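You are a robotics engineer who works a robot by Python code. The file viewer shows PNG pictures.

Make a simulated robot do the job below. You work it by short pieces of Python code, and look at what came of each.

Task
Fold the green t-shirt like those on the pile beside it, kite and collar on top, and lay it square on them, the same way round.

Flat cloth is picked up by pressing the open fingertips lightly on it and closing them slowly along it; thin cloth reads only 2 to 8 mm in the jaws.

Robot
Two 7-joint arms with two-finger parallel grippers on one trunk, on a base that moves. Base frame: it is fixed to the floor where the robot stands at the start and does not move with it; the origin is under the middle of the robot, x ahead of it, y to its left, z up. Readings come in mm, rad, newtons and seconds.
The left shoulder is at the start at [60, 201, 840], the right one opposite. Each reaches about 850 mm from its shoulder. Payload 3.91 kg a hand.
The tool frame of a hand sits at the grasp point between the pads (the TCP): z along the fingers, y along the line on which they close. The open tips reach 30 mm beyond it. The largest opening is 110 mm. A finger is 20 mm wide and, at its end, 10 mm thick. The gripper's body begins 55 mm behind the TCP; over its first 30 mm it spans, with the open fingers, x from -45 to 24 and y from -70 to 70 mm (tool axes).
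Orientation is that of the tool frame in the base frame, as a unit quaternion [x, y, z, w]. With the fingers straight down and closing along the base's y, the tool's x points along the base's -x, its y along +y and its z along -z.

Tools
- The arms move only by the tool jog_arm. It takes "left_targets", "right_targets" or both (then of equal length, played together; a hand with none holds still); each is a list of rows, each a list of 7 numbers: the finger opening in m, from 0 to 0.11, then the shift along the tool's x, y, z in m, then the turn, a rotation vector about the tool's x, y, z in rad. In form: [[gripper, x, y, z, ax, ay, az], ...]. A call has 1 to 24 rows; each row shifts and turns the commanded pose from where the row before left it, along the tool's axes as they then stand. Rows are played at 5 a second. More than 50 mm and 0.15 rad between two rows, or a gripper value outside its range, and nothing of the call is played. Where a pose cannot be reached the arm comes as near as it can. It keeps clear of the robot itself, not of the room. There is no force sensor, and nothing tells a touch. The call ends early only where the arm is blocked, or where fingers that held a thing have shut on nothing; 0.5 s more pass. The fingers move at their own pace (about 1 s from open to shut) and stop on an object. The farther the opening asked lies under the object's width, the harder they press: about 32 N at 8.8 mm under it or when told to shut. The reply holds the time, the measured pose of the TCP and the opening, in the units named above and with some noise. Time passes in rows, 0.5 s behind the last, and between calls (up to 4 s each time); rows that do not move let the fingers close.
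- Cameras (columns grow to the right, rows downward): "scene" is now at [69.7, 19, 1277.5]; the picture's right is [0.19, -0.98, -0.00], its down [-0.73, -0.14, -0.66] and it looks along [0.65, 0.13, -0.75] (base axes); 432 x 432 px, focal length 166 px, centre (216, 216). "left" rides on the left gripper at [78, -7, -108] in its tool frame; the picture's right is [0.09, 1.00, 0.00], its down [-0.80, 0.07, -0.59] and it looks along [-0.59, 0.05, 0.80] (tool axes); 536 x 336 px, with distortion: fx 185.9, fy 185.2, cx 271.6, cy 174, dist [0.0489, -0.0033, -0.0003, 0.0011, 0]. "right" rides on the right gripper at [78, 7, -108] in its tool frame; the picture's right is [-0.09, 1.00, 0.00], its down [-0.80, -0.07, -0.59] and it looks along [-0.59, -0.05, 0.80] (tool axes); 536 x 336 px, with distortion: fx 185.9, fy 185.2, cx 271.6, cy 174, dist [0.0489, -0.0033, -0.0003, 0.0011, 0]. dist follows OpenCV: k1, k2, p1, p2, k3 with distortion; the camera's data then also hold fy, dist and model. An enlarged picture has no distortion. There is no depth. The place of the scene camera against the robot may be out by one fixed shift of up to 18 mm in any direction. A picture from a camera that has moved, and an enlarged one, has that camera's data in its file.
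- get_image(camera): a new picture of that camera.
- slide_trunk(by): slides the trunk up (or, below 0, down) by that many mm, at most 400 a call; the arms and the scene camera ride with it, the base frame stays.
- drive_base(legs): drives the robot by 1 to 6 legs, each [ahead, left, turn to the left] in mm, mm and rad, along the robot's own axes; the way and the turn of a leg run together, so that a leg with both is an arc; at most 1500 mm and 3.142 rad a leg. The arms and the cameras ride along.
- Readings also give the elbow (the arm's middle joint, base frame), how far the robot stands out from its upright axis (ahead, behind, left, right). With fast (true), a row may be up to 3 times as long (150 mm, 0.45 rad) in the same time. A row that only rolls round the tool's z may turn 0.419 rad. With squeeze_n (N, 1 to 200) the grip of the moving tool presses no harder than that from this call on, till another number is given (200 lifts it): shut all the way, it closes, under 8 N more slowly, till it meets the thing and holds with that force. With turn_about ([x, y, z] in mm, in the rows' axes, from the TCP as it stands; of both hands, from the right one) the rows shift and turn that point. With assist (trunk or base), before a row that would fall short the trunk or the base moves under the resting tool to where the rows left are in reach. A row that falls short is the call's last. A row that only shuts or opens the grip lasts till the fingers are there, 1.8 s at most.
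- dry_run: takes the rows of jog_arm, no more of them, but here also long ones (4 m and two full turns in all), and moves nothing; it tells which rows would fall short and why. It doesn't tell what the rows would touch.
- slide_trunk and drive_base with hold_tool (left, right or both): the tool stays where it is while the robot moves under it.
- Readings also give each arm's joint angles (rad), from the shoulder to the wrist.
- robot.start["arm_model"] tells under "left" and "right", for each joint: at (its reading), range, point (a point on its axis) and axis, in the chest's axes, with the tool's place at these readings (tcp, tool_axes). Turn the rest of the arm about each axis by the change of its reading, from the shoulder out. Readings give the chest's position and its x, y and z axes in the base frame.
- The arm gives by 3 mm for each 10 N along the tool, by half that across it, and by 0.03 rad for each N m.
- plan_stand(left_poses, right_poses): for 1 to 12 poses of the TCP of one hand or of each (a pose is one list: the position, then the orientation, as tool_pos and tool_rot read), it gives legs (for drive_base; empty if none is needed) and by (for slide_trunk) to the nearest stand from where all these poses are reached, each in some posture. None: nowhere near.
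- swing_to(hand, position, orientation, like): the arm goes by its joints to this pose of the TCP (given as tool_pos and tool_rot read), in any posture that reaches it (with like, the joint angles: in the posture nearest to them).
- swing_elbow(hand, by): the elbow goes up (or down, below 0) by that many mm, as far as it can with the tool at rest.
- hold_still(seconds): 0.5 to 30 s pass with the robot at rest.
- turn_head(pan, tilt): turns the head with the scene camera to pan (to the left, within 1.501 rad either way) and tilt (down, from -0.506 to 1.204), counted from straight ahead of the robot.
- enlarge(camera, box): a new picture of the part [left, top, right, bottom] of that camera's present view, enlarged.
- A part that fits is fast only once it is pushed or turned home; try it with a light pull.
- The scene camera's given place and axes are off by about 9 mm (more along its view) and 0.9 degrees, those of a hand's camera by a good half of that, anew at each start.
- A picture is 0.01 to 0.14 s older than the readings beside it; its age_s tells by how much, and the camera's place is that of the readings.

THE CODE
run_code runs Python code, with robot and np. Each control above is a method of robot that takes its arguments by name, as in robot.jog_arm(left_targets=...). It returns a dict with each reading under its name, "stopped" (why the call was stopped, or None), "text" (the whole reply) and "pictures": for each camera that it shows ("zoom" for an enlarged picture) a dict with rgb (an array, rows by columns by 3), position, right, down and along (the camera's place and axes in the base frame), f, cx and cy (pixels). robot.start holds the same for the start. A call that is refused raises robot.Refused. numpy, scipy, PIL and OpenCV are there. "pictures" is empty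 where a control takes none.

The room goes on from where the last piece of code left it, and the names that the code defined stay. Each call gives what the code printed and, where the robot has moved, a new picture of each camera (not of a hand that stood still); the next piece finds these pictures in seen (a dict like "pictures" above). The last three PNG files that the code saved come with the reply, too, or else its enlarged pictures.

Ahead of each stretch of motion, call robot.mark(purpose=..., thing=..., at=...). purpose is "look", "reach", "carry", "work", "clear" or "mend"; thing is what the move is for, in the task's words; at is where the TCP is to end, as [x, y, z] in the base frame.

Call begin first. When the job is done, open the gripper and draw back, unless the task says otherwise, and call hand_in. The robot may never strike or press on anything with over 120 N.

Request:
begin()

```text
The code runs in /workdir/runs/start0.
time: 0.0
left_tool_pos: [529.8, 199.8, 1041.0]
left_tool_rot: [-0.001, 1.0, 0.0, -0.001]
left_opening: 109.9
left_joint angles: [-0.311, 0.616, -0.049, 0.607, -0.34, 1.993, 0.143]
left_elbow: [246.0, 240.0, 1119.0]
right_tool_pos: [409.4, -174.7, 1068.9]
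right_tool_rot: [-0.001, 1.0, 0.0, -0.003]
right_opening: 109.9
right_joint angles: [-0.314, 0.26, 0.213, 1.079, -0.386, 1.965, 0.403]
right_elbow: [143.0, -288.0, 1156.0]
trunk travel left (down, up): [-284.0, 306.0]
robot x, y, heading: [-0.1, -3.0, -0.004]
stands out: [580.0, 290.0, 310.0, 360.0]
chest position: [1.6, -0.0, 839.5]
chest axes: [[1.0, 0.0, -0.0019], [0.0, 1.0, 0.0001], [0.0019, -0.0001, 1.0]]
head pan, tilt: [0.194, 0.841]
at 0 s; pictures: scene, right, left
```

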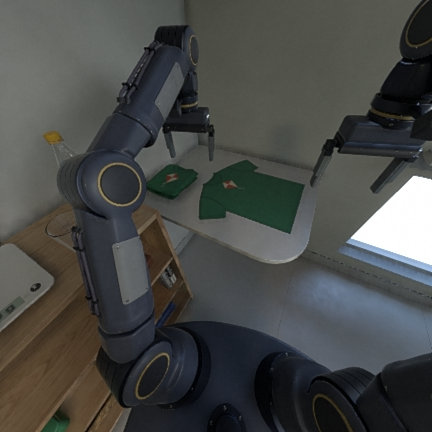

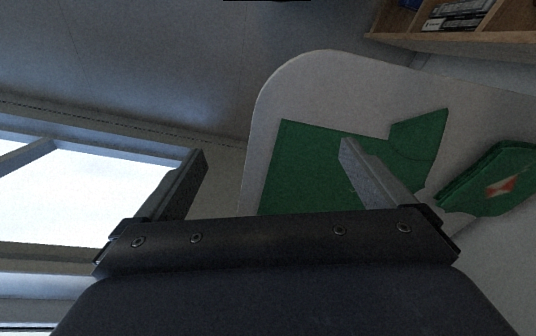

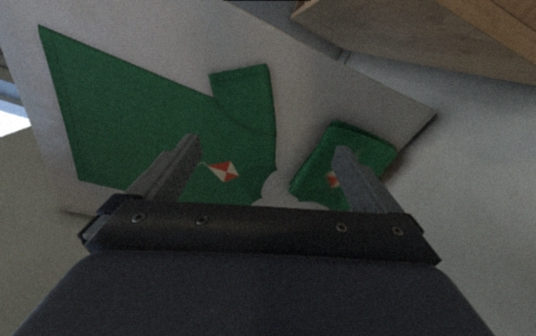

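```python
import json
print(robot.start.keys())
print(robot.start['arm_model'])
for k,p in robot.start['pictures'].items():
    print(k,{a:b for a,b in p.items() if a!='rgb'})
r=robot.enlarge(camera='scene',box=[135,130,325,280])
z1=r['pictures']['zoom'];print({a:b for a,b in z1.items() if a!='rgb'}, z1['rgb'].shape)
r=robot.enlarge(camera='scene',box=[138,147,210,219])
z2=r['pictures']['zoom']
r=robot.enlarge(camera='left',box=[270,100,420,230])
z3=r['pictures']['zoom']
```

```text
dict_keys(['stopped', 'text', 'time', 'left_tool_pos', 'left_tool_rot', 'left_opening', 'left_joint angles', 'left_elbow', 'right_tool_pos', 'right_tool_rot', 'right_opening', 'right_joint angles', 'right_elbow', 'trunk travel left (down, up)', 'robot x, y, heading', 'stands out', 'chest position', 'chest axes', 'head pan, tilt', 'pictures', 'arm_model'])
{'left': {'at': [-0.31137, 0.6161, -0.04957, 0.60737, -0.33947, 1.99247, 0.14294], 'range': [[-2.25147, 2.25147], [-1.46608, 2.05949], [-2.56563, 2.56563], [0.03491, 2.6529], [-2.86234, 2.86234], [-2.00713, 2.00713], [-3.00197, 3.00197]], 'point': [[58.7, 146.3, -150.9], [58.4, 201.4, 0.3], [114.0, 213.0, 84.3], [243.8, 239.8, 280.3], [333.9, 227.0, 321.4], [525.4, 199.8, 408.7], [525.5, 199.9, 338.7]], 'axis': [[-0.0018, 0.343, 0.9394], [0.307, 0.8942, -0.3259], [-0.5486, -0.1136, -0.8284], [0.268, 0.9146, -0.3029], [-0.9024, 0.1282, -0.4113], [0.1404, 0.9901, 0.0007], [-0.0022, -0.0004, 1.0]], 'slides': [False, False, False, False, False, False, False], 'tcp': [525.8, 199.9, 203.6], 'tool_axes': [[-1.0, -0.0022, -0.0022], [-0.0022, 1.0, 0.0004], [0.0022, 0.0004, -1.0]]}, 'right': {'at': [-0.31468, 0.26093, 0.21328, 1.07931, -0.38554, 1.96559, 0.40265], 'range': [[-2.25147, 2.25147], [-1.46608, 2.05949], [-2.56563, 2.56563], [0.03491, 2.6529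], [-2.86234, 2.86234], [-2.00713, 2.00713], [-3.00197, 3.00197]], 'point': [[58.7, -146.2, -150.8], [58.4, -201.4, 0.3], [83.1, -227.4, 95.2], [140.7, -288.0, 316.5], [225.4, -251.7, 354.8], [405.5, -174.5, 436.1], [405.5, -174.5, 366.1]], 'axis': [[0.0018, 0.3429, -0.9394], [-0.3101, 0.8933, 0.3254], [0.2435, -0.2563, 0.9355], [-0.4976, 0.7949, 0.3473], [0.8489, 0.3639, 0.3833], [-0.394, 0.9191, -0.0001], [-0.0012, -0.0006, -1.0]], 'slides': [False, False, False, False, False, False, False], 'tcp': [405.3, -174.6, 231.1], 'tool_axes': [[-1.0, -0.0024, 0.0012], [-0.0024, 1.0, -0.0006], [-0.0012, -0.0006, -1.0]]}}
scene {'position': array([  69.7,   19. , 1277.5]), 'right': array([ 1.922e-01, -9.813e-01, -4.000e-04]), 'down': array([-0.7332, -0.1433, -0.6647]), 'along': array([ 0.6523,  0.1281, -0.7471]), 'f': 166.3, 'cx': 216.0, 'cy': 216.0, 'age_s': 0.051}
right {'position': array([ 331.9, -168.5, 1178.4]), 'right': array([ 0.0866,  0.9962, -0.0011]), 'down': array([ 0.8043, -0.0693,  0.5902]), 'along': array([ 0.5879, -0.0519, -0.8073]), 'f': 185.9, 'cx': 271.6, 'cy': 174.0, 'fy': 185.2, 'dist': array([ 0.0489, -0.0033, -0.0003,  0.0011,  0.    ]), 'model': 'radial', 'age_s': 0.044}
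left {'position': array([ 451.1,  192.7, 1149.9]), 'right': array([-0.0892,  0.996 ,  0.001 ]), 'down': array([0.8021, 0.0713, 0.593 ]), 'along': array([ 0.5905,  0.0536, -0.8052]), 'f': 185.9, 'cx': 271.6, 'cy': 174.0, 'fy': 185.2, 'dist': array([ 0.0489, -0.0033, -0.0003,  0.0011,  0.    ]), 'model': 'radial', 'age_s': 0.032}
{'position': array([  69.7,   19. , 1277.5]), 'right': array([ 1.922e-01, -9.813e-01, -4.000e-04]), 'down': array([-0.7332, -0.1433, -0.6647]), 'along': array([ 0.6523,  0.1281, -0.7471]), 'f': 378.2, 'cx': 184.2, 'cy': 241.0, 'age_s': 0.051} (432, 432, 3)
at 0 s; pictures: 002_zoom.png, 003_zoom.png, 004_zoom.png
```

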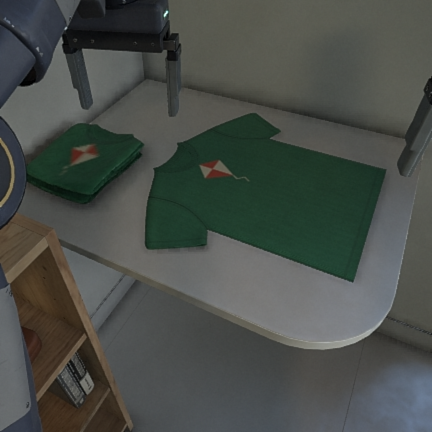

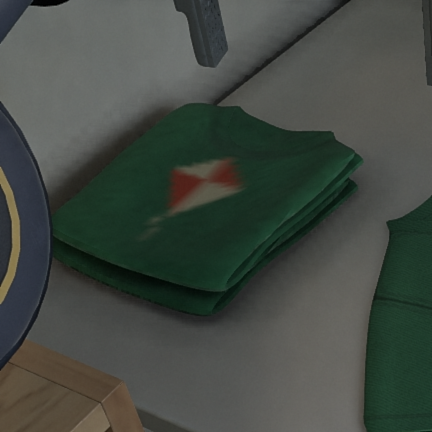

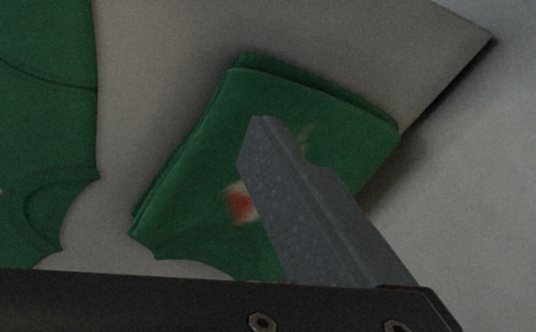

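```python
import cv2, os
from PIL import Image
def ray(p,u,v):
    fx=p['f']; fy=p.get('fy',fx)
    if p.get('dist') is not None:
        K=np.array([[fx,0,p['cx']],[0,fy,p['cy']],[0,0,1]])
        x,y=cv2.undistortPoints(np.array([[[u,v]]],float),K,np.array(p['dist'],float))[0,0]
    else: x=(u-p['cx'])/fx; y=(v-p['cy'])/fy
    d=np.array(p['right'])*x+np.array(p['down'])*y+np.array(p['along'])
    return np.array(p['position'],float),d/np.linalg.norm(d)
def onz(p,u,v,z):
    o,d=ray(p,u,v); return o+d*(z-o[2])/d[2]
def proj(p,X):
    X=np.atleast_2d(np.array(X,float))-np.array(p['position'])
    x=X@np.array(p['right']); y=X@np.array(p['down']); w=X@np.array(p['along'])
    w=np.where(w<1e-3,1e-3,w)
    x=x/w;y=y/w
    if p.get('dist') is not None:
        k1,k2,p1,p2,k3=p['dist']; r2=np.minimum(x*x+y*y,8)
        f=1+k1*r2+k2*r2**2+k3*r2**3
        x,y=x*f+2*p1*x*y+p2*(r2+2*x*x), y*f+p1*(r2+2*y*y)+2*p2*x*y
    return np.stack([x*p['f']+p['cx'],y*p.get('fy',p['f'])+p['cy']],1)
def tri(obs):
    A=np.zeros((3,3));b=np.zeros(3);rs=[]
    for p,u,v in obs:
        o,d=ray(p,u,v);M=np.eye(3)-np.outer(d,d);A+=M;b+=M@o;rs.append((M,o))
    X=np.linalg.solve(A,b)
    return X,[round(float(np.linalg.norm(M@(X-o))),1) for M,o in rs]
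def up(p,name,s=2,g=0.7):
    im=(255*(p['rgb']/255.)**g).astype(np.uint8)
    Image.fromarray(cv2.resize(im,None,fx=s,fy=s,interpolation=cv2.INTER_CUBIC)).save(name)
np.set_printoptions(precision=1,suppress=True)
S0=robot.start['pictures']
zs=robot.enlarge(camera='scene',box=[190,145,320,275])['pictures']['zoom']
zl=robot.enlarge(camera='left',box=[20,0,450,260])['pictures']['zoom']
zr=robot.enlarge(camera='right',box=[230,40,536,232])['pictures']['zoom']
up(zs,'a.png');up(zl,'b.png');up(zr,'c.png')
```

```text
at 0 s; pictures: a.png, b.png, c.png
```

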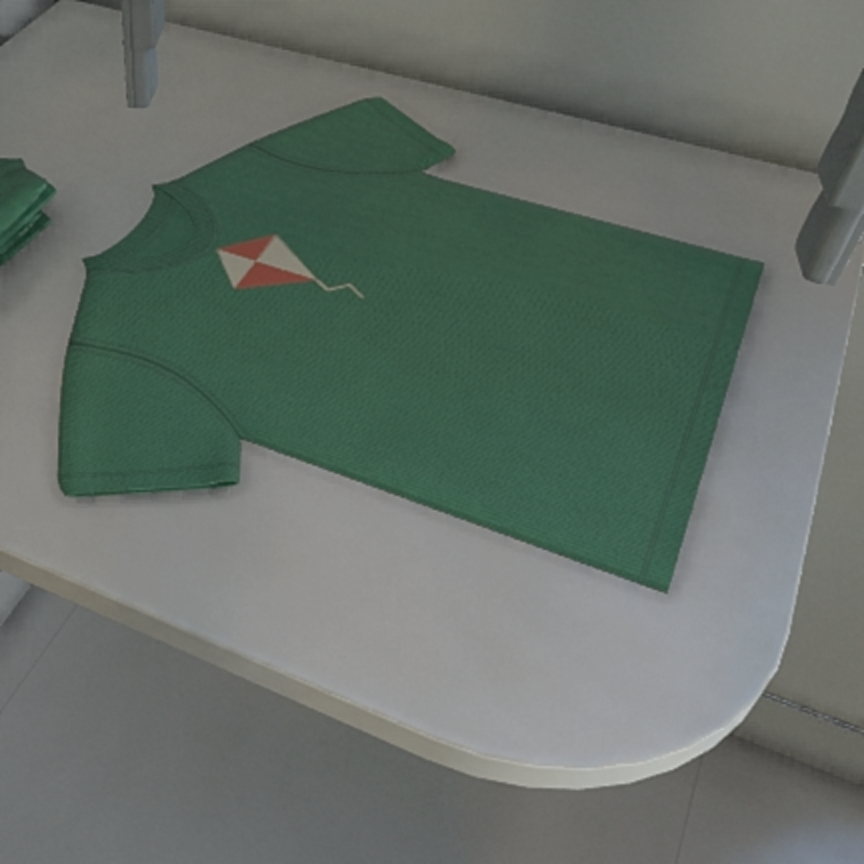

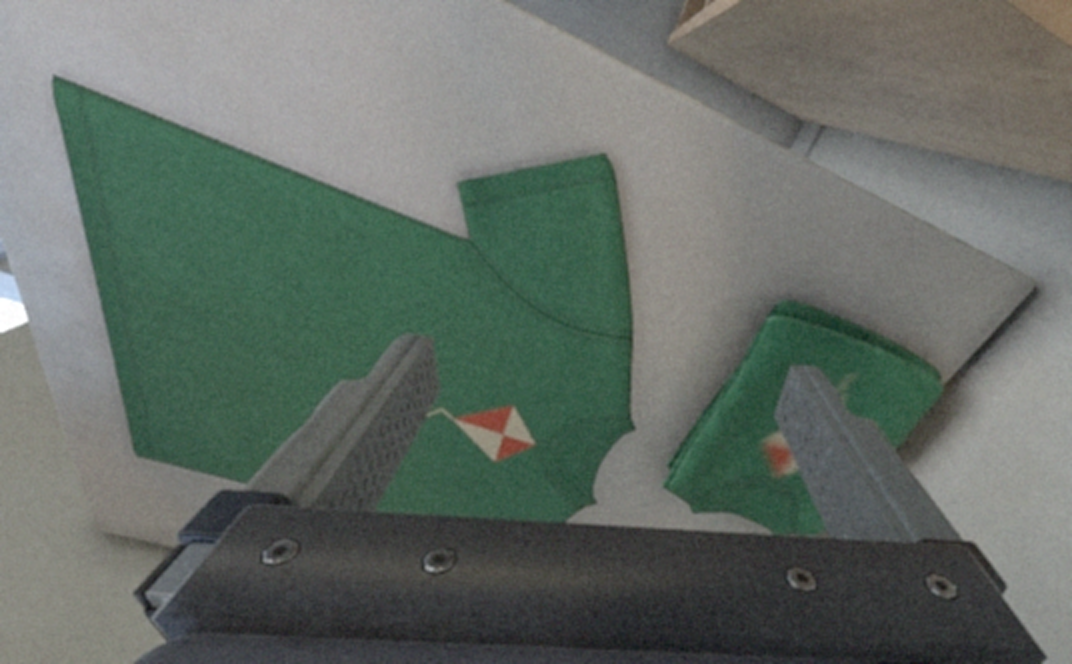

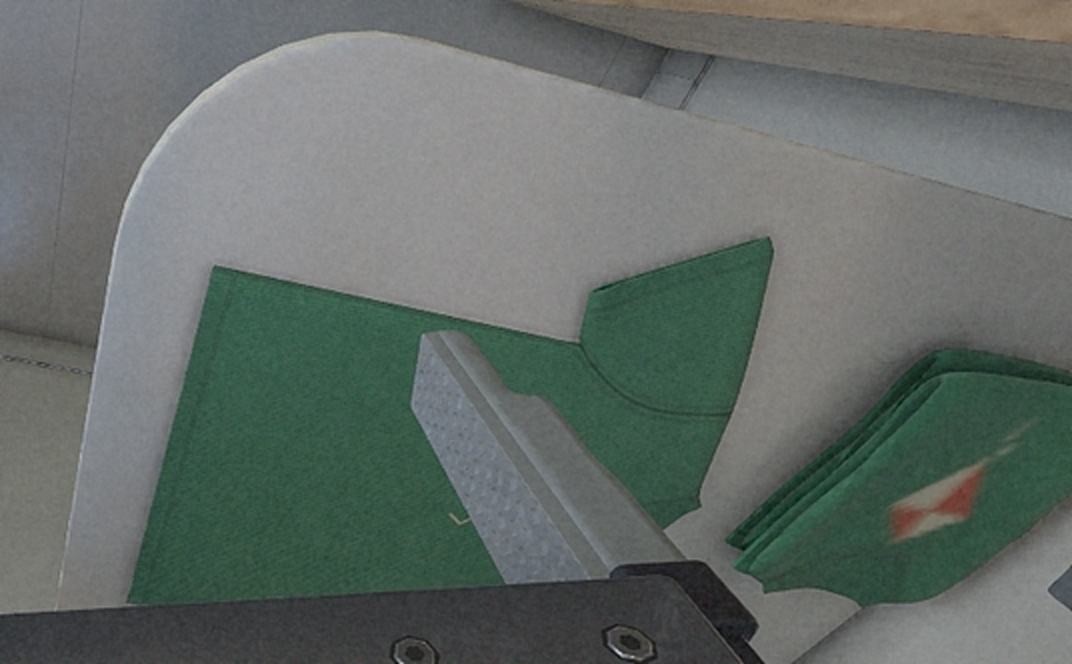

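```python
def h(u,v): return ((u+0.5)/2-0.5,(v+0.5)/2-0.5)
P={'hem_near':[(zs,668,592),(zl,54,75),(zr,215,266)],
'hem_far':[(zs,764,263),(zl,136,455),(zr,128,602)],
'pit_near':[(zs,241,438),(zl,470,240),(zr,581,344)],
'slv_low':[(zs,239,484),(zl,458,184),(zr,591,291)],
'slv_top':[(zs,63,494),(zl,607,153),(zr,771,237)],
'neck_near':[(zs,83,259),(zl,635,428),(zr,700,507)],
'sh_near':[(zs,70,344),(zl,632,336),(zr,733,411)],
'kite':[(zs,256,261),(zl,503,433)],
}
for k,o in P.items():
    ob=[(p,*h(u,v)) for p,u,v in o]
    print(k,tri(ob), tri(ob[1:]) if len(ob)>2 else '', tri(ob[:2]))
```

```text
hem_near (array([ 478.1, -168.4,  769. ]), [14.5, 6.3, 9.3]) (array([ 479. , -159.2,  769.7]), [0.5, 0.5]) (array([ 484.4, -183.5,  753.3]), [7.2, 7.2])
hem_far (array([ 790.3, -265.3,  770.6]), [14.4, 5.7, 9.4]) (array([ 788.2, -256.6,  769.9]), [1.7, 1.7]) (array([ 812.2, -286.2,  753.9]), [6.5, 6.5])
pit_near (array([555.5,  82.1, 766.3]), [12.1, 6.5, 6.6]) (array([556.1,  89.1, 767.5]), [0.4, 0.4]) (array([565.8,  77.3, 747.1]), [6.8, 6.8])
slv_low (array([517.3,  77.6, 766.3]), [12.4, 6.4, 7.2]) (array([518. ,  84.7, 768.1]), [1.1, 1.1]) (array([526.1,  72.3, 747.2]), [6.6, 6.6])
slv_top (array([490.3, 180.9, 765.6]), [11.2, 6.2, 5.8]) (array([491. , 187. , 767.3]), [0.1, 0.1]) (array([495.7, 180.2, 750.3]), [7.1, 7.1])
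neck_near (array([716.2, 224.1, 765.5]), [9.3, 6.2, 3.5]) (array([718.6, 230.5, 763.5]), [0.2, 0.2]) (array([735.8, 227.1, 744.2]), [6.2, 6.2])
sh_near (array([621.3, 210.8, 766.6]), [10.8, 6.9, 4.4]) (array([623. , 217.8, 765.1]), [0.4, 0.4]) (array([634.7, 212.3, 747.6]), [7.4, 7.4])
kite (array([754.8,  93.6, 745.5]), [6.3, 6.3])  (array([754.8,  93.6, 745.5]), [6.3, 6.3])
at 0 s; pictures: none, as the robot has not moved
```

```python
from scipy.optimize import least_squares
from scipy.spatial.transform import Rotation as Rot
def corr(p,c):
    q=dict(p);B=np.array([p['right'],p['down'],p['along']],float).T
    q['position']=np.array(p['position'],float)+B@c[:3]
    B2=B@Rot.from_rotvec(c[3:]).as_matrix()
    q['right'],q['down'],q['along']=B2.T
    return q
names=list(P)
cid={id(zs):0,id(zl):1,id(zr):2}
def res(x):
    C=x[:18].reshape(3,6);z=x[18];pts=x[19:].reshape(-1,2);r=[]
    for i,k in enumerate(names):
        for p,u,v in P[k]:
            r+=list((proj(corr(p,C[cid[id(p)]]),[*pts[i],z])[0]-np.array(h(u,v)))/0.8)
    r+=list(C[0]/[6,6,9,.01,.01,.01])+list(C[1]/[3,3,4,.005,.005,.005])+list(C[2]/[3,3,4,.005,.005,.005])
    return np.array(r)
x0=np.r_[np.zeros(18),765,np.array([tri([(p,*h(u,v)) for p,u,v in P[k]])[0][:2] for k in names]).ravel()]
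s=least_squares(res,x0,x_scale='jac');C=s.x[:18].reshape(3,6)
print(s.cost,s.x[18],np.sqrt(np.linalg.inv(s.jac.T@s.jac)[18,18]));print(C[:,:3],C[:,3:]*1000)
for k,q in zip(names,s.x[19:].reshape(-1,2)):print(k,q)
ZT=s.x[18]
def ortho(p,z,x0=300,x1=1100,y0=-450,y1=650,sc=1.0,grid=50,g=0.7):
    xs=np.arange(x1,x0,-1/sc);ys=np.arange(y1,y0,-1/sc)
    X,Y=np.meshgrid(xs,ys,indexing='ij')
    uv=proj(p,np.stack([X.ravel(),Y.ravel(),np.full(X.size,z)],1)).astype(np.float32).reshape(*X.shape,2)
    im=cv2.remap((255*(p['rgb']/255.)**g).astype(np.uint8),uv[...,0],uv[...,1],cv2.INTER_CUBIC)
    if grid:
        ov=im.copy()
        for x in range(int(np.ceil(x0/grid))*grid,int(x1),grid):
            r=int(round((x1-x)*sc));cv2.line(ov,(0,r),(im.shape[1],r),(255,255,0),1);cv2.putText(im,str(x),(2,r-2),0,0.4,(255,0,0),1);cv2.putText(ov,str(x),(2,r-2),0,0.4,(255,0,0),1)
        for y in range(int(np.ceil(y0/grid))*grid,int(y1),grid):
            c=int(round((y1-y)*sc));cv2.line(ov,(c,0),(c,im.shape[0]),(255,255,0),1);cv2.putText(im,str(y),(c+2,10),0,0.4,(255,0,0),1);cv2.putText(ov,str(y),(c+2,10),0,0.4,(255,0,0),1)
        im=cv2.addWeighted(im,0.8,ov,0.2,0)
    return im
Image.fromarray(ortho(corr(z1,C[0]),ZT,x1=1200)).save('a.png')
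Image.fromarray(ortho(corr(S0['left'],C[1]),ZT,x1=1200)).save('b.png')
Image.fromarray(ortho(corr(S0['scene'],C[0]),ZT,x0=-400,x1=1300,y0=-900,y1=900,sc=0.6,grid=100)).save('c.png')
```

```text
8.714612002591068 766.271067988895 5.688707834585294
[[-10.6  -5.4  11.6]
 [ -0.6  -0.8   0.4]
 [ -2.4  -0.1  -1.8]] [[ -0.3 -10.5  15.1]
 [  0.4   2.5   0.4]
 [ -2.    1.8  -1.7]]
hem_near [ 479.6 -161. ]
hem_far [ 792.1 -258.8]
pit_near [555.9  89.2]
slv_low [517.8  84.8]
slv_top [490.6 187.6]
neck_near [716.3 230.2]
sh_near [622.2 217.5]
kite [733.7 104.5]
at 0 s; pictures: a.png, b.png, c.png
```

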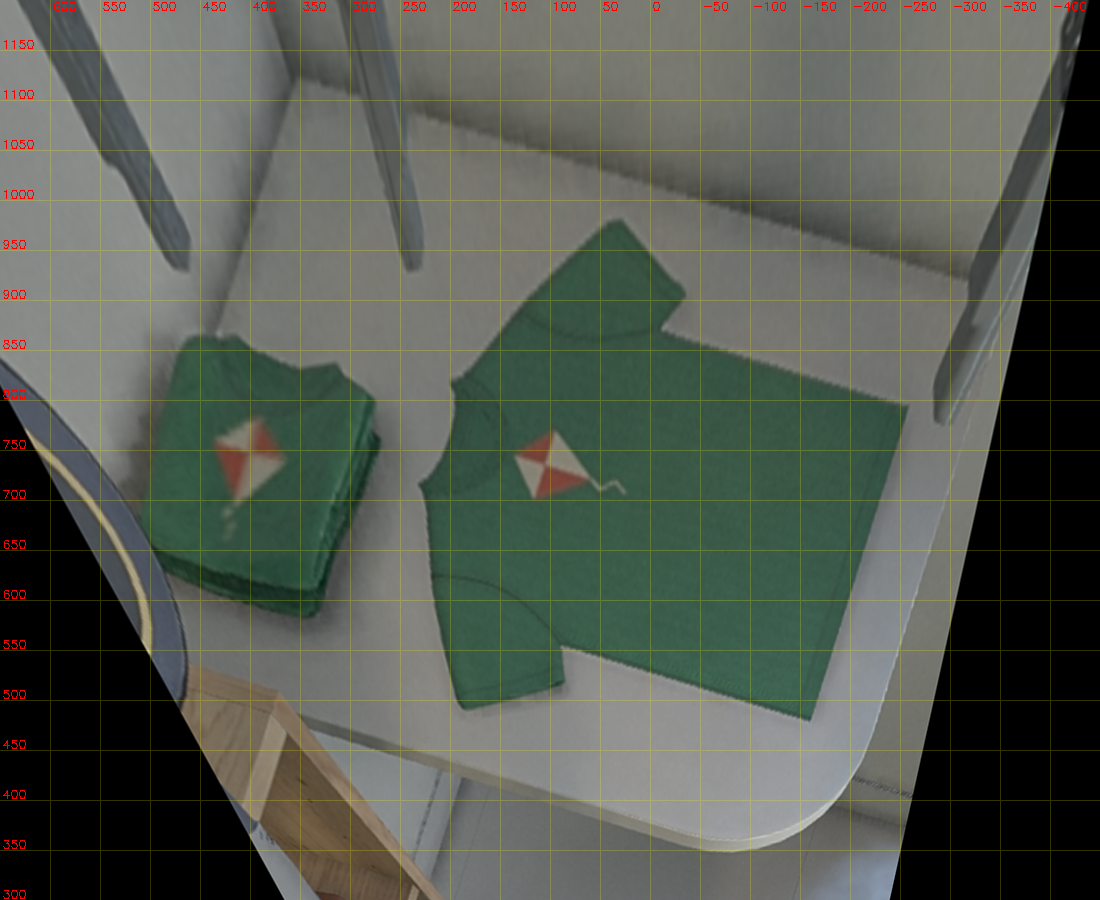

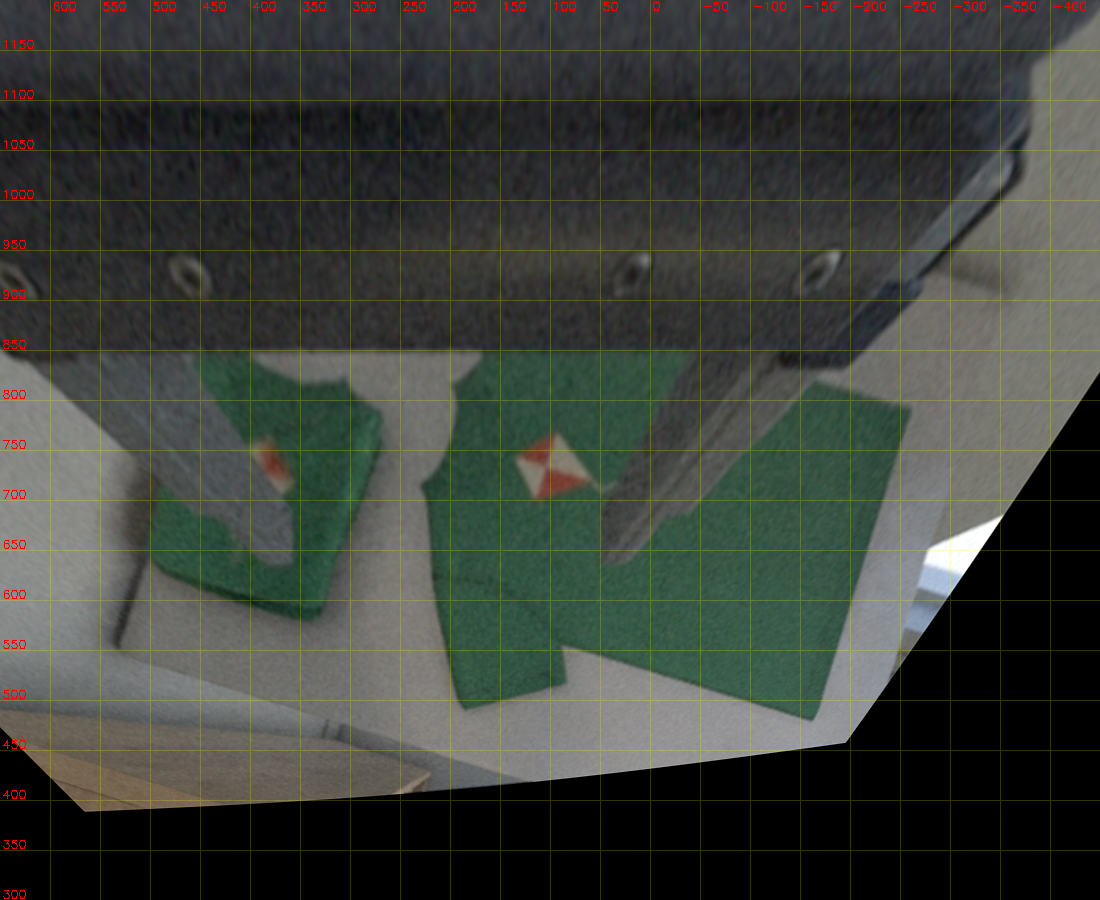

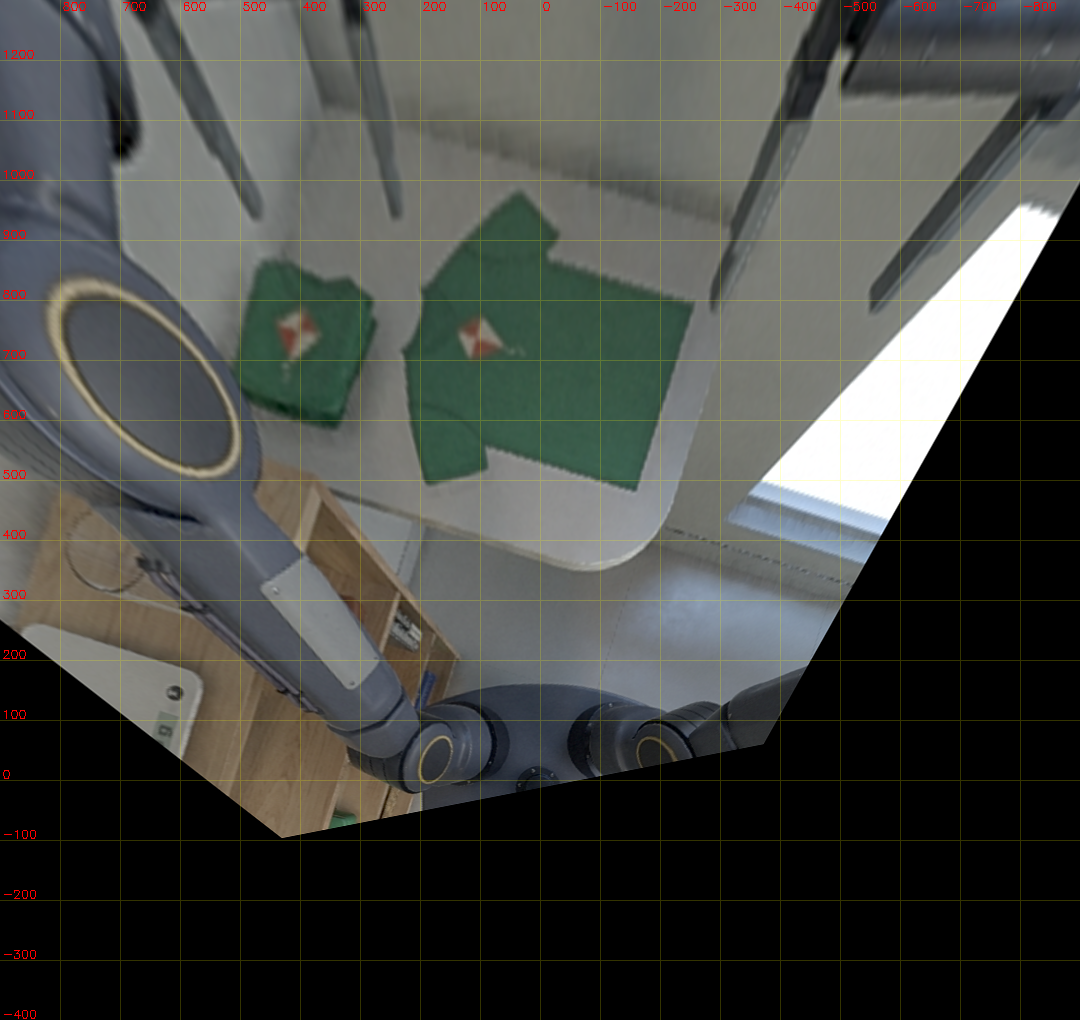

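```python
th=np.arctan2(-258.8+161,792.1-479.6);A=np.array([np.cos(th),np.sin(th),0]);B=np.array([-np.sin(th),np.cos(th),0]);Z=np.array([0,0,1.])
def T(X): X=np.array(X,float);return np.array([X@A,X@B,X[2]])
def W(a,b,z): return a*A+b*B+z*Z
print(np.degrees(th))
CC={'scene':C[0],'left':C[1],'right':C[2]}
def zoom(cam,box): return corr(robot.enlarge(camera=cam,box=box)['pictures']['zoom'],CC[cam])
zp=zoom('right',[425,125,536,230]);up(zp,'a.png')
zq=zoom('scene',[192,195,242,245]);up(zq,'b.png')
zw=zoom('scene',[0,110,230,340]);up(zw,'c.png')
X,e=tri([(corr(z1,C[0]),50,231),(corr(zl,C[1]),*h(668,41))]);print('shelf corner',X,T(X),e)
```

```text
-17.378032704245935
shelf corner [411.6 246.4 898.8] [319.2 358.1 898.8] [43.4, 43.4]
at 0 s; pictures: a.png, b.png, c.png
```

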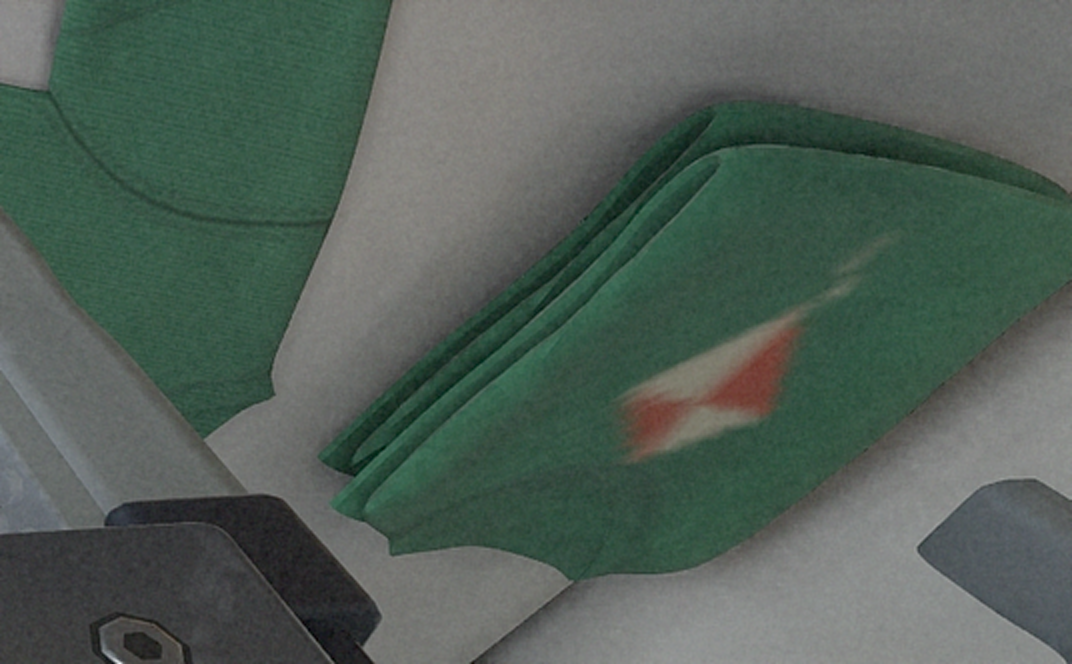

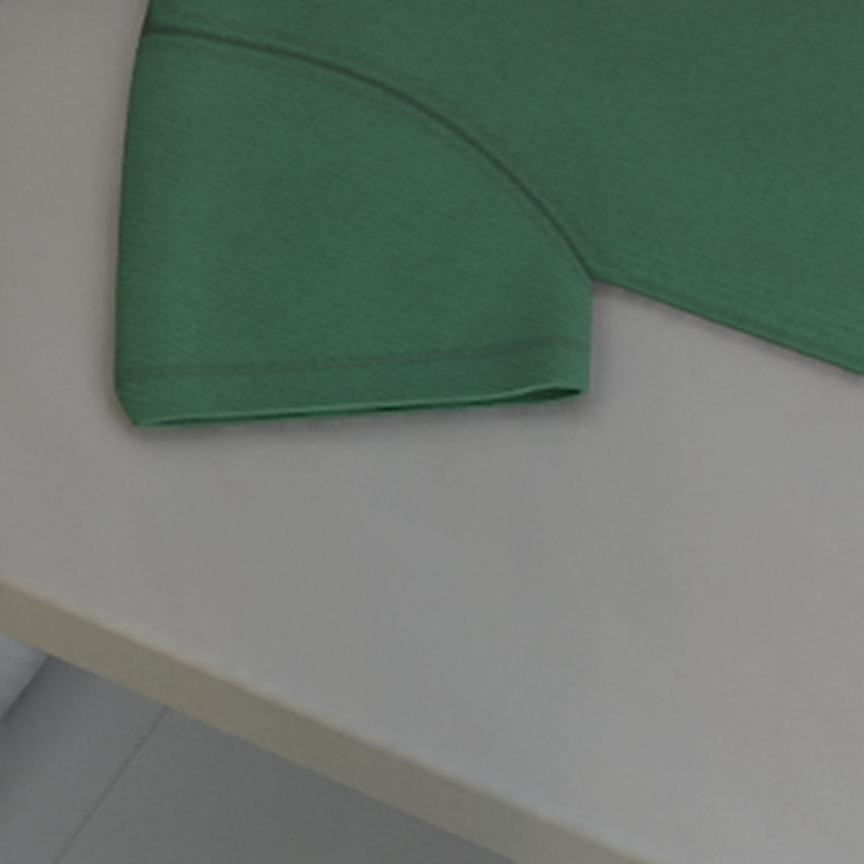

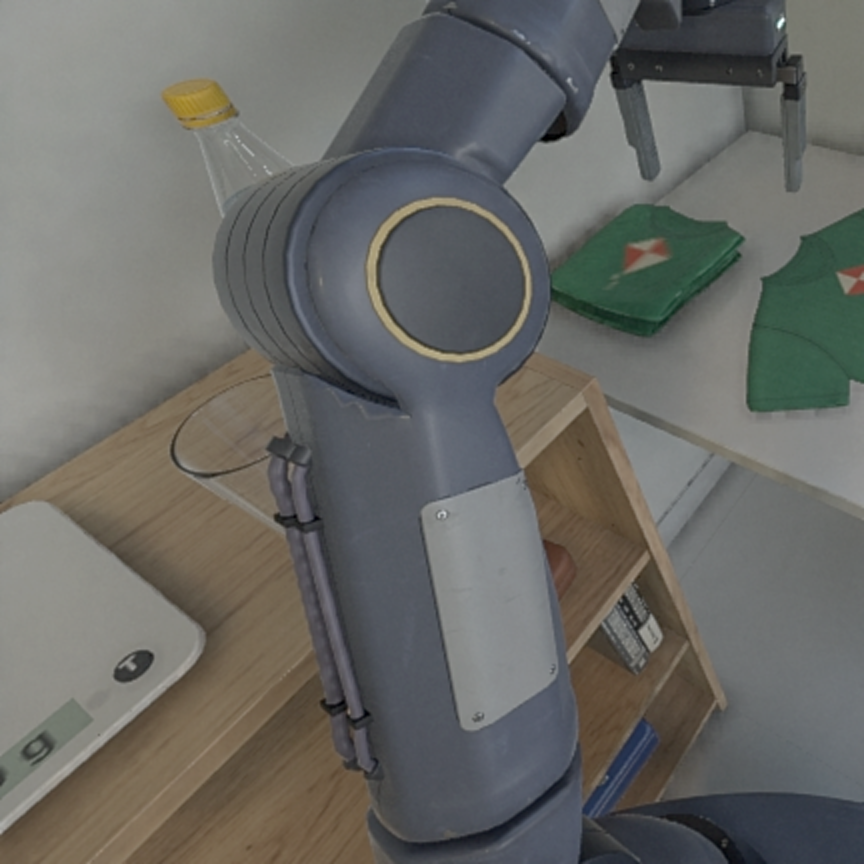

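```python
f=onz(zw,*h(724,708),0);print('shelf foot',f,T(f))
for z in [750,800,850,880]: print(z,T(onz(zw,*h(597,378),z)),T(onz(zw,*h(0,865),z)),T(onz(zw,*h(255,347),z)))
for z in [950,1000,1050,1100]: print('cap',z,T(onz(zw,*h(192,92),z)))
z2c=corr(z2,C[0]);z3c=corr(z3,C[1])
for n,ob in {'neckR':[(z2c,333,131),(zp,*h(390,554)),(z3c,155,259)],'neckL':[(z2c,240,107),(zp,*h(575,580))],
 'kite':[(z2c,205,179),(zp,*h(700,402))],'top nearR':[(z2c,226,290),(zp,*h(728,148)),(z3c,229,69)],
 'bot nearR':[(z2c,210,316),(zp,*h(722,102)),(z3c,244,52)],'hemR top':[(z2c,364,159),(zp,*h(331,505)),(z3c,128,235)],'hemR bot':[(z2c,358,186),(zp,*h(318,458)),(z3c,131,214)],
 }.items():
    X,e=tri(ob);print(n,T(X),e)
print('nearL',T(onz(z3c,400,127,795)),T(onz(z2c,52,235,795)),'farL',T(onz(z2c,186,104,800)))
print('table corner',T(onz(z3c,493,37,ZT)),T(onz(corr(z1,C[0]),146,79,ZT)))
def orthoT(p,z,a0=330,a1=1000,b0=-100,b1=720,sc=1.3,grid=50,g=0.7):
    q=dict(p)
    for k in ['position','right','down','along']: q[k]=T(p[k])
    return ortho(q,z,a0,a1,b0,b1,sc,grid,g)
Image.fromarray(orthoT(corr(z1,C[0]),ZT)).save('a.png')
Image.fromarray(orthoT(z2c,800,420,720,420,720,sc=3,grid=20)).save('b.png')
```

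```text
shelf foot [386.4 284.    0. ] [283.9 386.5   0. ]
750 [384.8 519.4 750. ] [-161.3  574.7  750. ] [230.6 934.8 750. ]
800 [354.3 474.8 800. ] [-139.6  524.8  800. ] [214.9 850.5 800. ]
850 [323.8 430.3 850. ] [-117.8  475.   850. ] [199.1 766.2 850. ]
880 [305.5 403.5 880. ] [-104.7  445.1  880. ] [189.7 715.6 880. ]
cap 950 [ 415.2 1148.8  950. ]
cap 1000 [ 361.1  979.  1000. ]
cap 1050 [ 306.9  809.2 1050. ]
cap 1100 [ 252.8  639.4 1100. ]
neckR [673.  522.2 791.5] [0.7, 0.4, 0.5]
neckL [667.7 617.5 792.9] [0.2, 0.2]
kite [561.7 572.2 796.8] [0.3, 0.3]
top nearR [461.9 476.5 795.8] [1.7, 1.4, 1.5]
bot nearR [451.7 489.8 772.7] [1.9, 1.0, 1.3]
hemR top [658.1 483.5 784.2] [1.5, 1.5, 1.3]
hemR bot [646.9 483.8 763.6] [0.9, 1.0, 0.6]
nearL [452.  639.9 795. ] [451.8 634.7 795. ] farL [641.  654.9 800. ]
table corner [365.5 674.1 766.3] [962.3 671.1 766.3]
at 0 s; pictures: a.png, b.png
```

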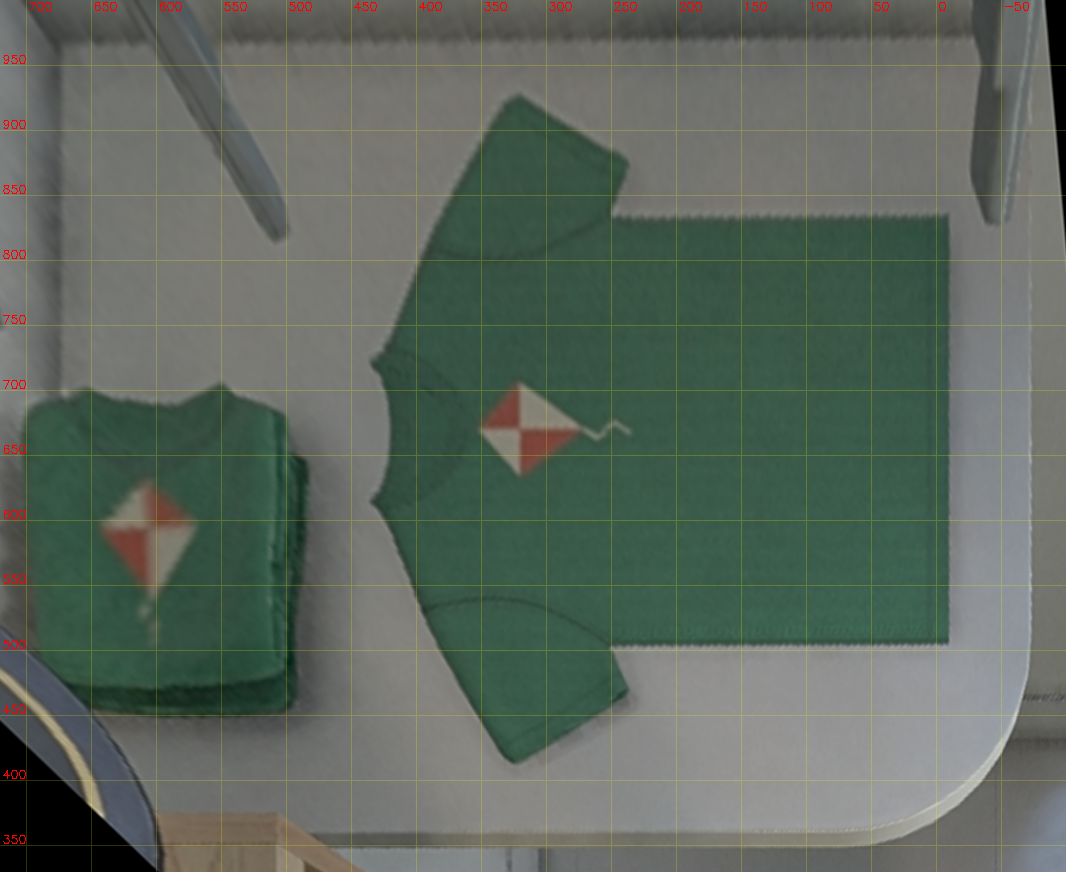

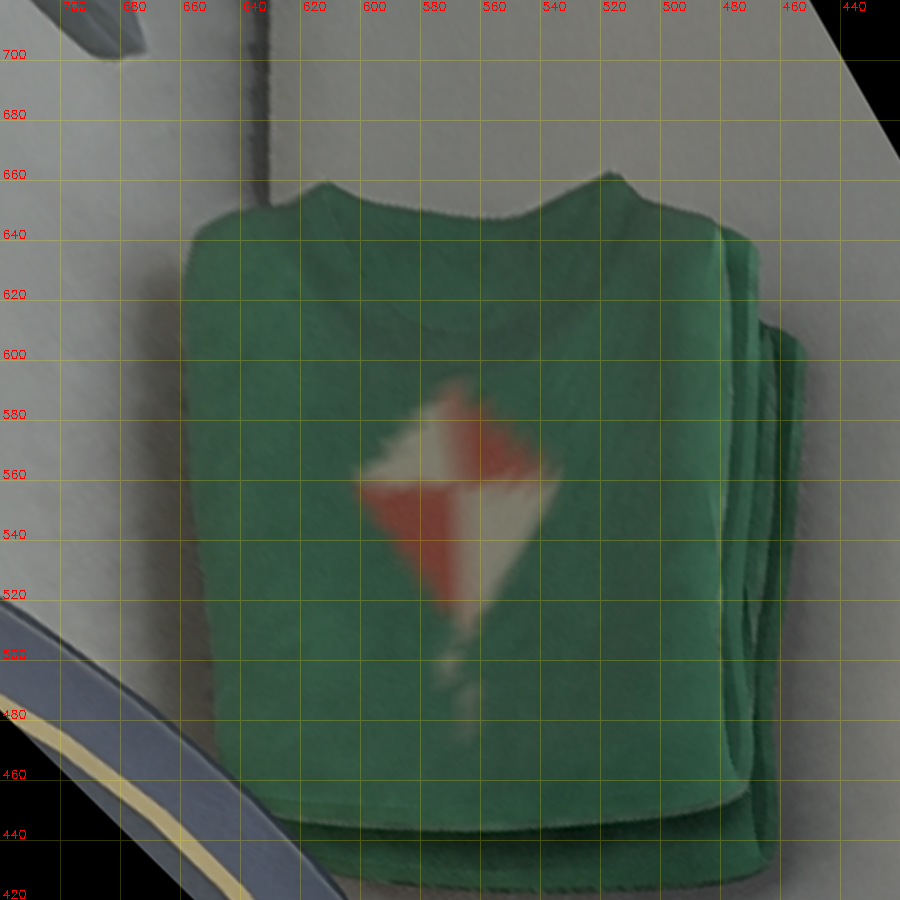

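```python
za=zoom('scene',[130,10,290,170]);up(za,'a.png',g=0.55)
zb=zoom('scene',[250,0,432,200]);up(zb,'b.png',g=0.55)
r=robot.dry_run(left_targets=[[0.04,0,0,0.1,0,0,1.5]],right_targets=[[0.04,0,0,0.1,0,0,-1.5]])
print(r)
```

```text
{'stopped': None, 'text': 'every row is in reach', 'every row is in reach': '', 'pictures': {}}
at 0 s; pictures: scene, a.png, b.png
```

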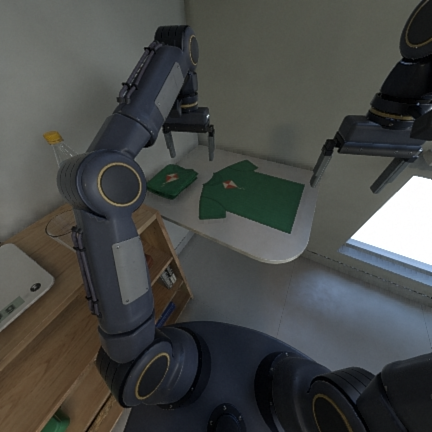

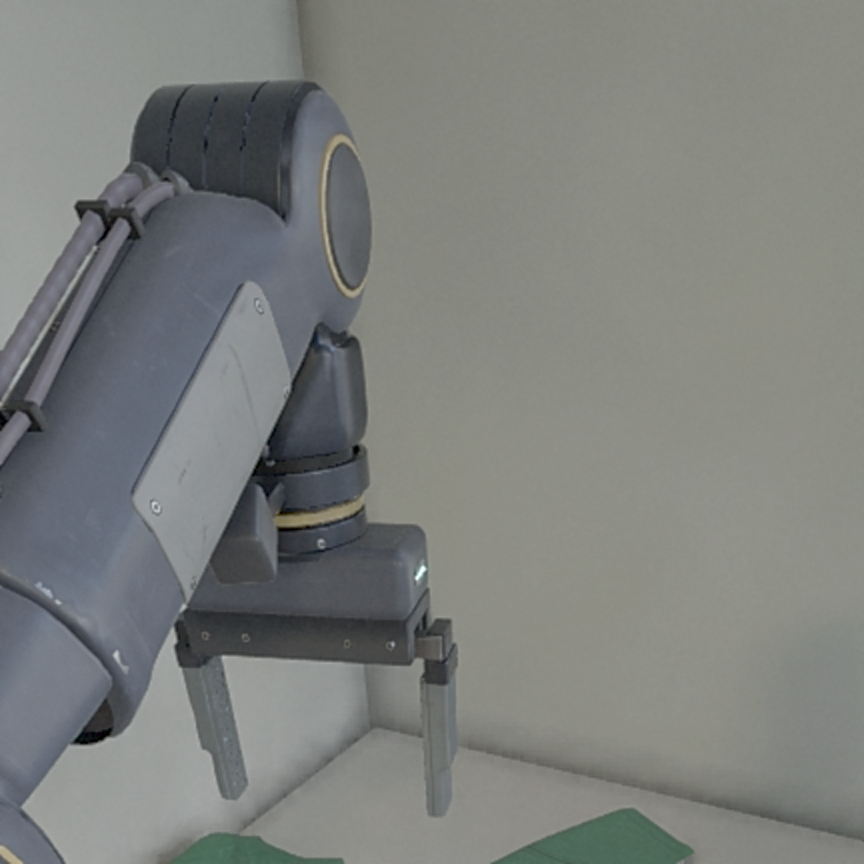

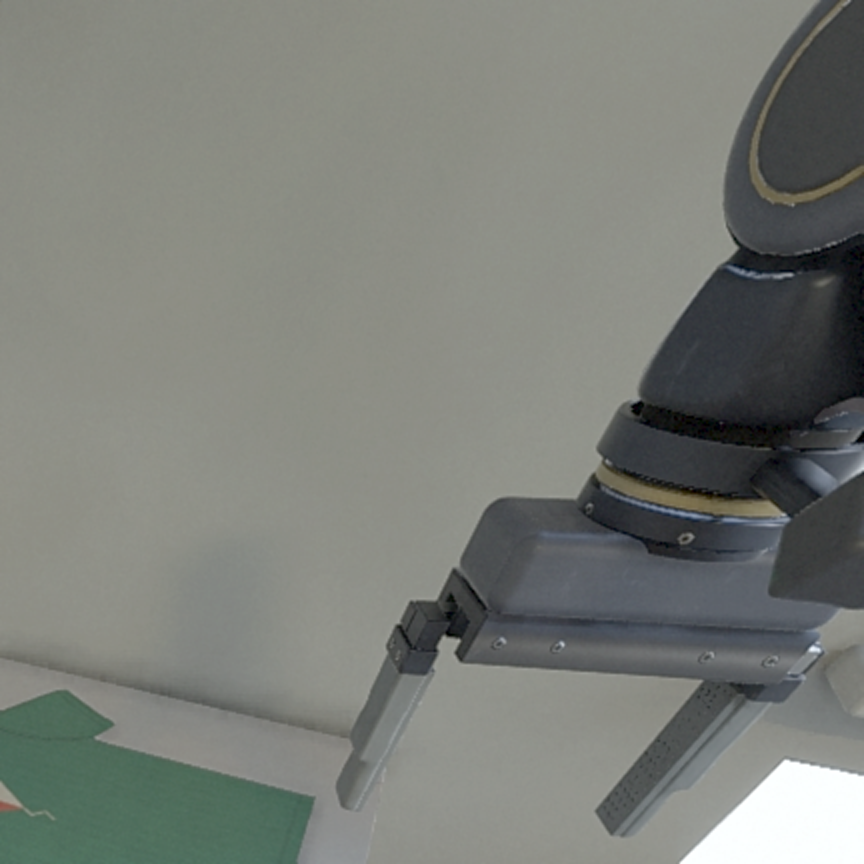

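```python
robot.mark(purpose='reach',thing='green t-shirt',at=list(map(float,W(577,392,800))))
r=robot.slide_trunk(by=200,hold_tool='both');print(r['text'])
if not r['stopped']:
    r=robot.drive_base(legs=[[123,12,-0.303]]);print(r['text'])
R=r
```

```text
time: 3.4
left_tool_pos: [529.9, 200.1, 1039.8]
left_tool_rot: [-0.001, 1.0, 0.0, -0.002]
left_opening: 109.9
left_joint angles: [-0.194, 0.548, -0.061, 1.325, -0.325, 1.333, 0.23]
left_elbow: [233.0, 268.0, 1320.0]
right_tool_pos: [409.6, -175.1, 1068.1]
right_tool_rot: [-0.001, 1.0, 0.0, -0.004]
right_opening: 109.9
right_joint angles: [-0.178, 0.225, 0.138, 1.73, -0.374, 1.326, 0.431]
right_elbow: [134.0, -302.0, 1351.0]
trunk travel left (down, up): [-484.0, 106.0]
robot x, y, heading: [-0.1, -3.0, -0.004]
stands out: [580.0, 290.0, 330.0, 370.0]
chest position: [2.0, 0.0, 1036.9]
chest axes: [[1.0, 0.0, -0.0019], [0.0, 1.0, 0.0], [0.0019, 0.0, 1.0]]
head pan, tilt: [0.194, 0.841]
time: 5.1
left_tool_pos: [689.6, 25.5, 1040.3]
left_tool_rot: [0.15, 0.989, 0.0, -0.002]
left_opening: 109.9
left_joint angles: [-0.194, 0.548, -0.061, 1.323, -0.325, 1.335, 0.23]
left_elbow: [426.0, 180.0, 1320.0]
right_tool_pos: [462.7, -296.0, 1068.4]
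right_tool_rot: [0.15, 0.989, 0.001, -0.003]
right_opening: 109.9
right_joint angles: [-0.18, 0.225, 0.14, 1.728, -0.374, 1.326, 0.431]
right_elbow: [162.0, -335.0, 1351.0]
trunk travel left (down, up): [-481.0, 109.0]
robot x, y, heading: [121.9, -6.4, -0.306]
stands out: [580.0, 290.0, 330.0, 370.0]
chest position: [125.9, -7.5, 1036.8]
chest axes: [[0.9543, -0.299, -0.0022], [0.299, 0.9543, 0.0], [0.0021, -0.0007, 1.0]]
head pan, tilt: [0.194, 0.841]
at 5 s; pictures: scene, right, left
```

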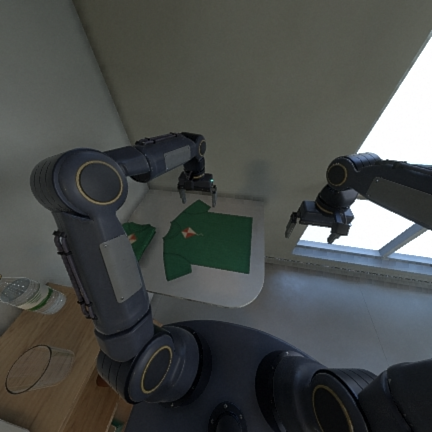

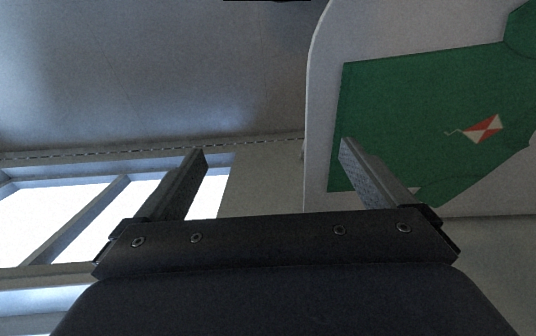

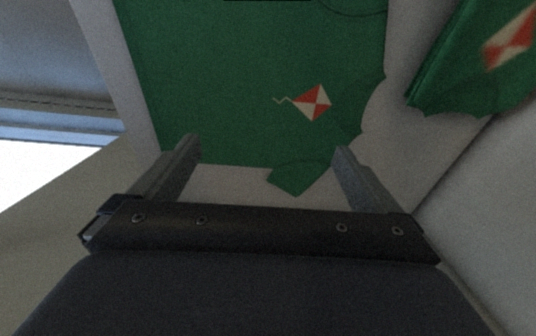

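```python
from scipy.spatial.transform import Slerp
S1={k:corr(v,CC[k]) for k,v in seen.items()}
S1z=zoom('scene',[140,170,280,310])
RAW1=dict(seen)
RW=np.stack([A,B,Z],1)   # table -> base
def ori(xdeg,pitch=0,lean=0):
    # fingers down, tool x at azimuth xdeg (table frame, 0=+a, 90=+b); pitch about tool x; lean about tool y
    c,s=np.cos(np.radians(xdeg)),np.sin(np.radians(xdeg))
    x=np.array([c,s,0]);z=np.array([0,0,-1.]);M=np.stack([x,np.cross(z,x),z],1)
    return Rot.from_matrix(RW@M)*Rot.from_rotvec([np.radians(pitch),0,0])*Rot.from_rotvec([0,np.radians(lean),0])
def tip2tcp(p,Rr): return W(*p)-Rr.apply([0,0,30])
def meas(r,hd): return np.array(r[hd+'_tool_pos'],float),Rot.from_quat(r[hd+'_tool_rot'])
CMD={hd:[*meas(R,hd),0.11] for hd in ['left','right']}
def mkrows(hd,poses):
    p,Rr,g=CMD[hd];rows=[]
    for q,Q,g in poses:
        rows.append([float(g),*map(float,Rr.inv().apply(q-p)/1000),*map(float,(Rr.inv()*Q).as_rotvec())]);p,Rr=q,Q
    return rows
def show(r):
    print('stopped:',r['stopped'],'t',r.get('time'))
    for hd in ['left','right']:
        p,Q=meas(r,hd);cp,cQ,g=CMD[hd]
        print(hd,'tip',T(p+Q.apply([0,0,30])),'err',T(p-cp),'rot err',(cQ.inv()*Q).as_rotvec()*1000,'open',r[hd+'_opening'],'elbow',T(r[hd+'_elbow']),r[hd+'_joint angles'])
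def play(L=None,Rt=None,dry=False,**kw):
    global R
    args={}
    if L: args['left_targets']=mkrows('left',L)
    if Rt: args['right_targets']=mkrows('right',Rt)
    if dry:
        r=robot.dry_run(**args);print('dry:',r['text']);return r['text'].startswith('every row')
    r=robot.jog_arm(**args,**kw);R=r
    if L: CMD['left']=list(L[-1])
    if Rt: CMD['right']=list(Rt[-1])
    show(r)
    if r['stopped']: print(r['text'])
    return r
def line(start,tip,Q,g,n,ease=False):
    p0,Q0,g0=start;t0=p0+Q0.apply([0,0,30]);t1=W(*tip);sl=Slerp([0,1],Rot.concatenate([Q0,Q]));out=[]
    for i in range(1,n+1):
        s=i/n
        if ease: s=0.5*s+0.5*(0.5-0.5*np.cos(np.pi*s))
        Qi=sl([s])[0];out.append((t0+(t1-t0)*s-Qi.apply([0,0,30]),Qi,g0+(g-g0)*s))
    return out
L=line(CMD['left'],(577,392,815),ori(90),0.04,14,True)
Rr=line(CMD['right'],(577,4,815),ori(-90),0.04,14,True)
if play(L,Rr,dry=True):
    robot.mark(purpose='reach',thing='green t-shirt, near fold line',at=list(map(float,W(577,392,796))))
    r=play(L,Rr)
```

```text
dry: every row is in reach
stopped: None t 9.3
left tip [576.7 392.5 816.2] err [-0.3  0.5  1.2] rot err [0.  0.  2.1] open 39.2 elbow [ 351.9  405.6 1271. ] [0.449, 0.599, 0.133, 1.716, -0.581, 0.794, -1.513]
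right tip [576.    3.5 815.3] err [-1.1 -0.4  0.3] rot err [ 2.   4.  -2.3] open 40.0 elbow [ 441.1 -197.3 1250. ] [-0.183, 0.902, 0.309, 1.696, -0.771, 0.88, -0.579]
at 9 s; pictures: scene, right, left, 018_zoom.png
```

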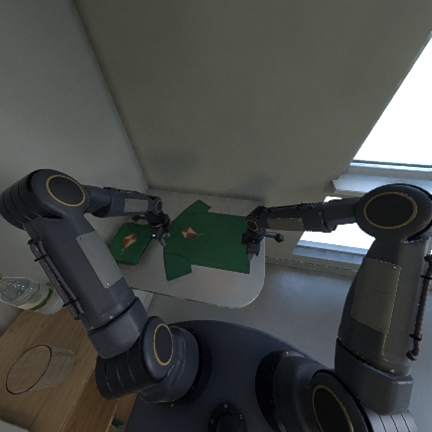

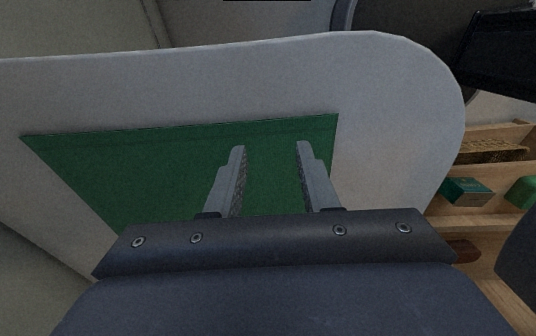

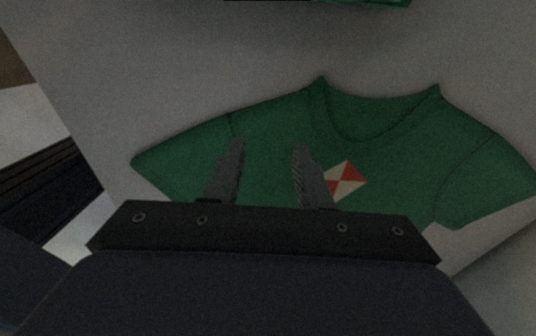

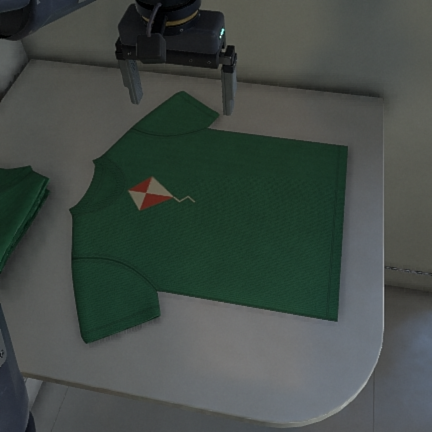

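```python
RAW2=dict(seen)
def rawzoom(cam,box): return robot.enlarge(camera=cam,box=box)['pictures']['zoom']
y1=rawzoom('right',[0,20,370,252]);y2=rawzoom('left',[120,20,536,280]);y3=rawzoom('scene',[150,185,280,315])
up(y1,'a.png');up(y2,'b.png',g=0.5);up(y3,'c.png')
```

```text
at 9 s; pictures: a.png, b.png, c.png
```

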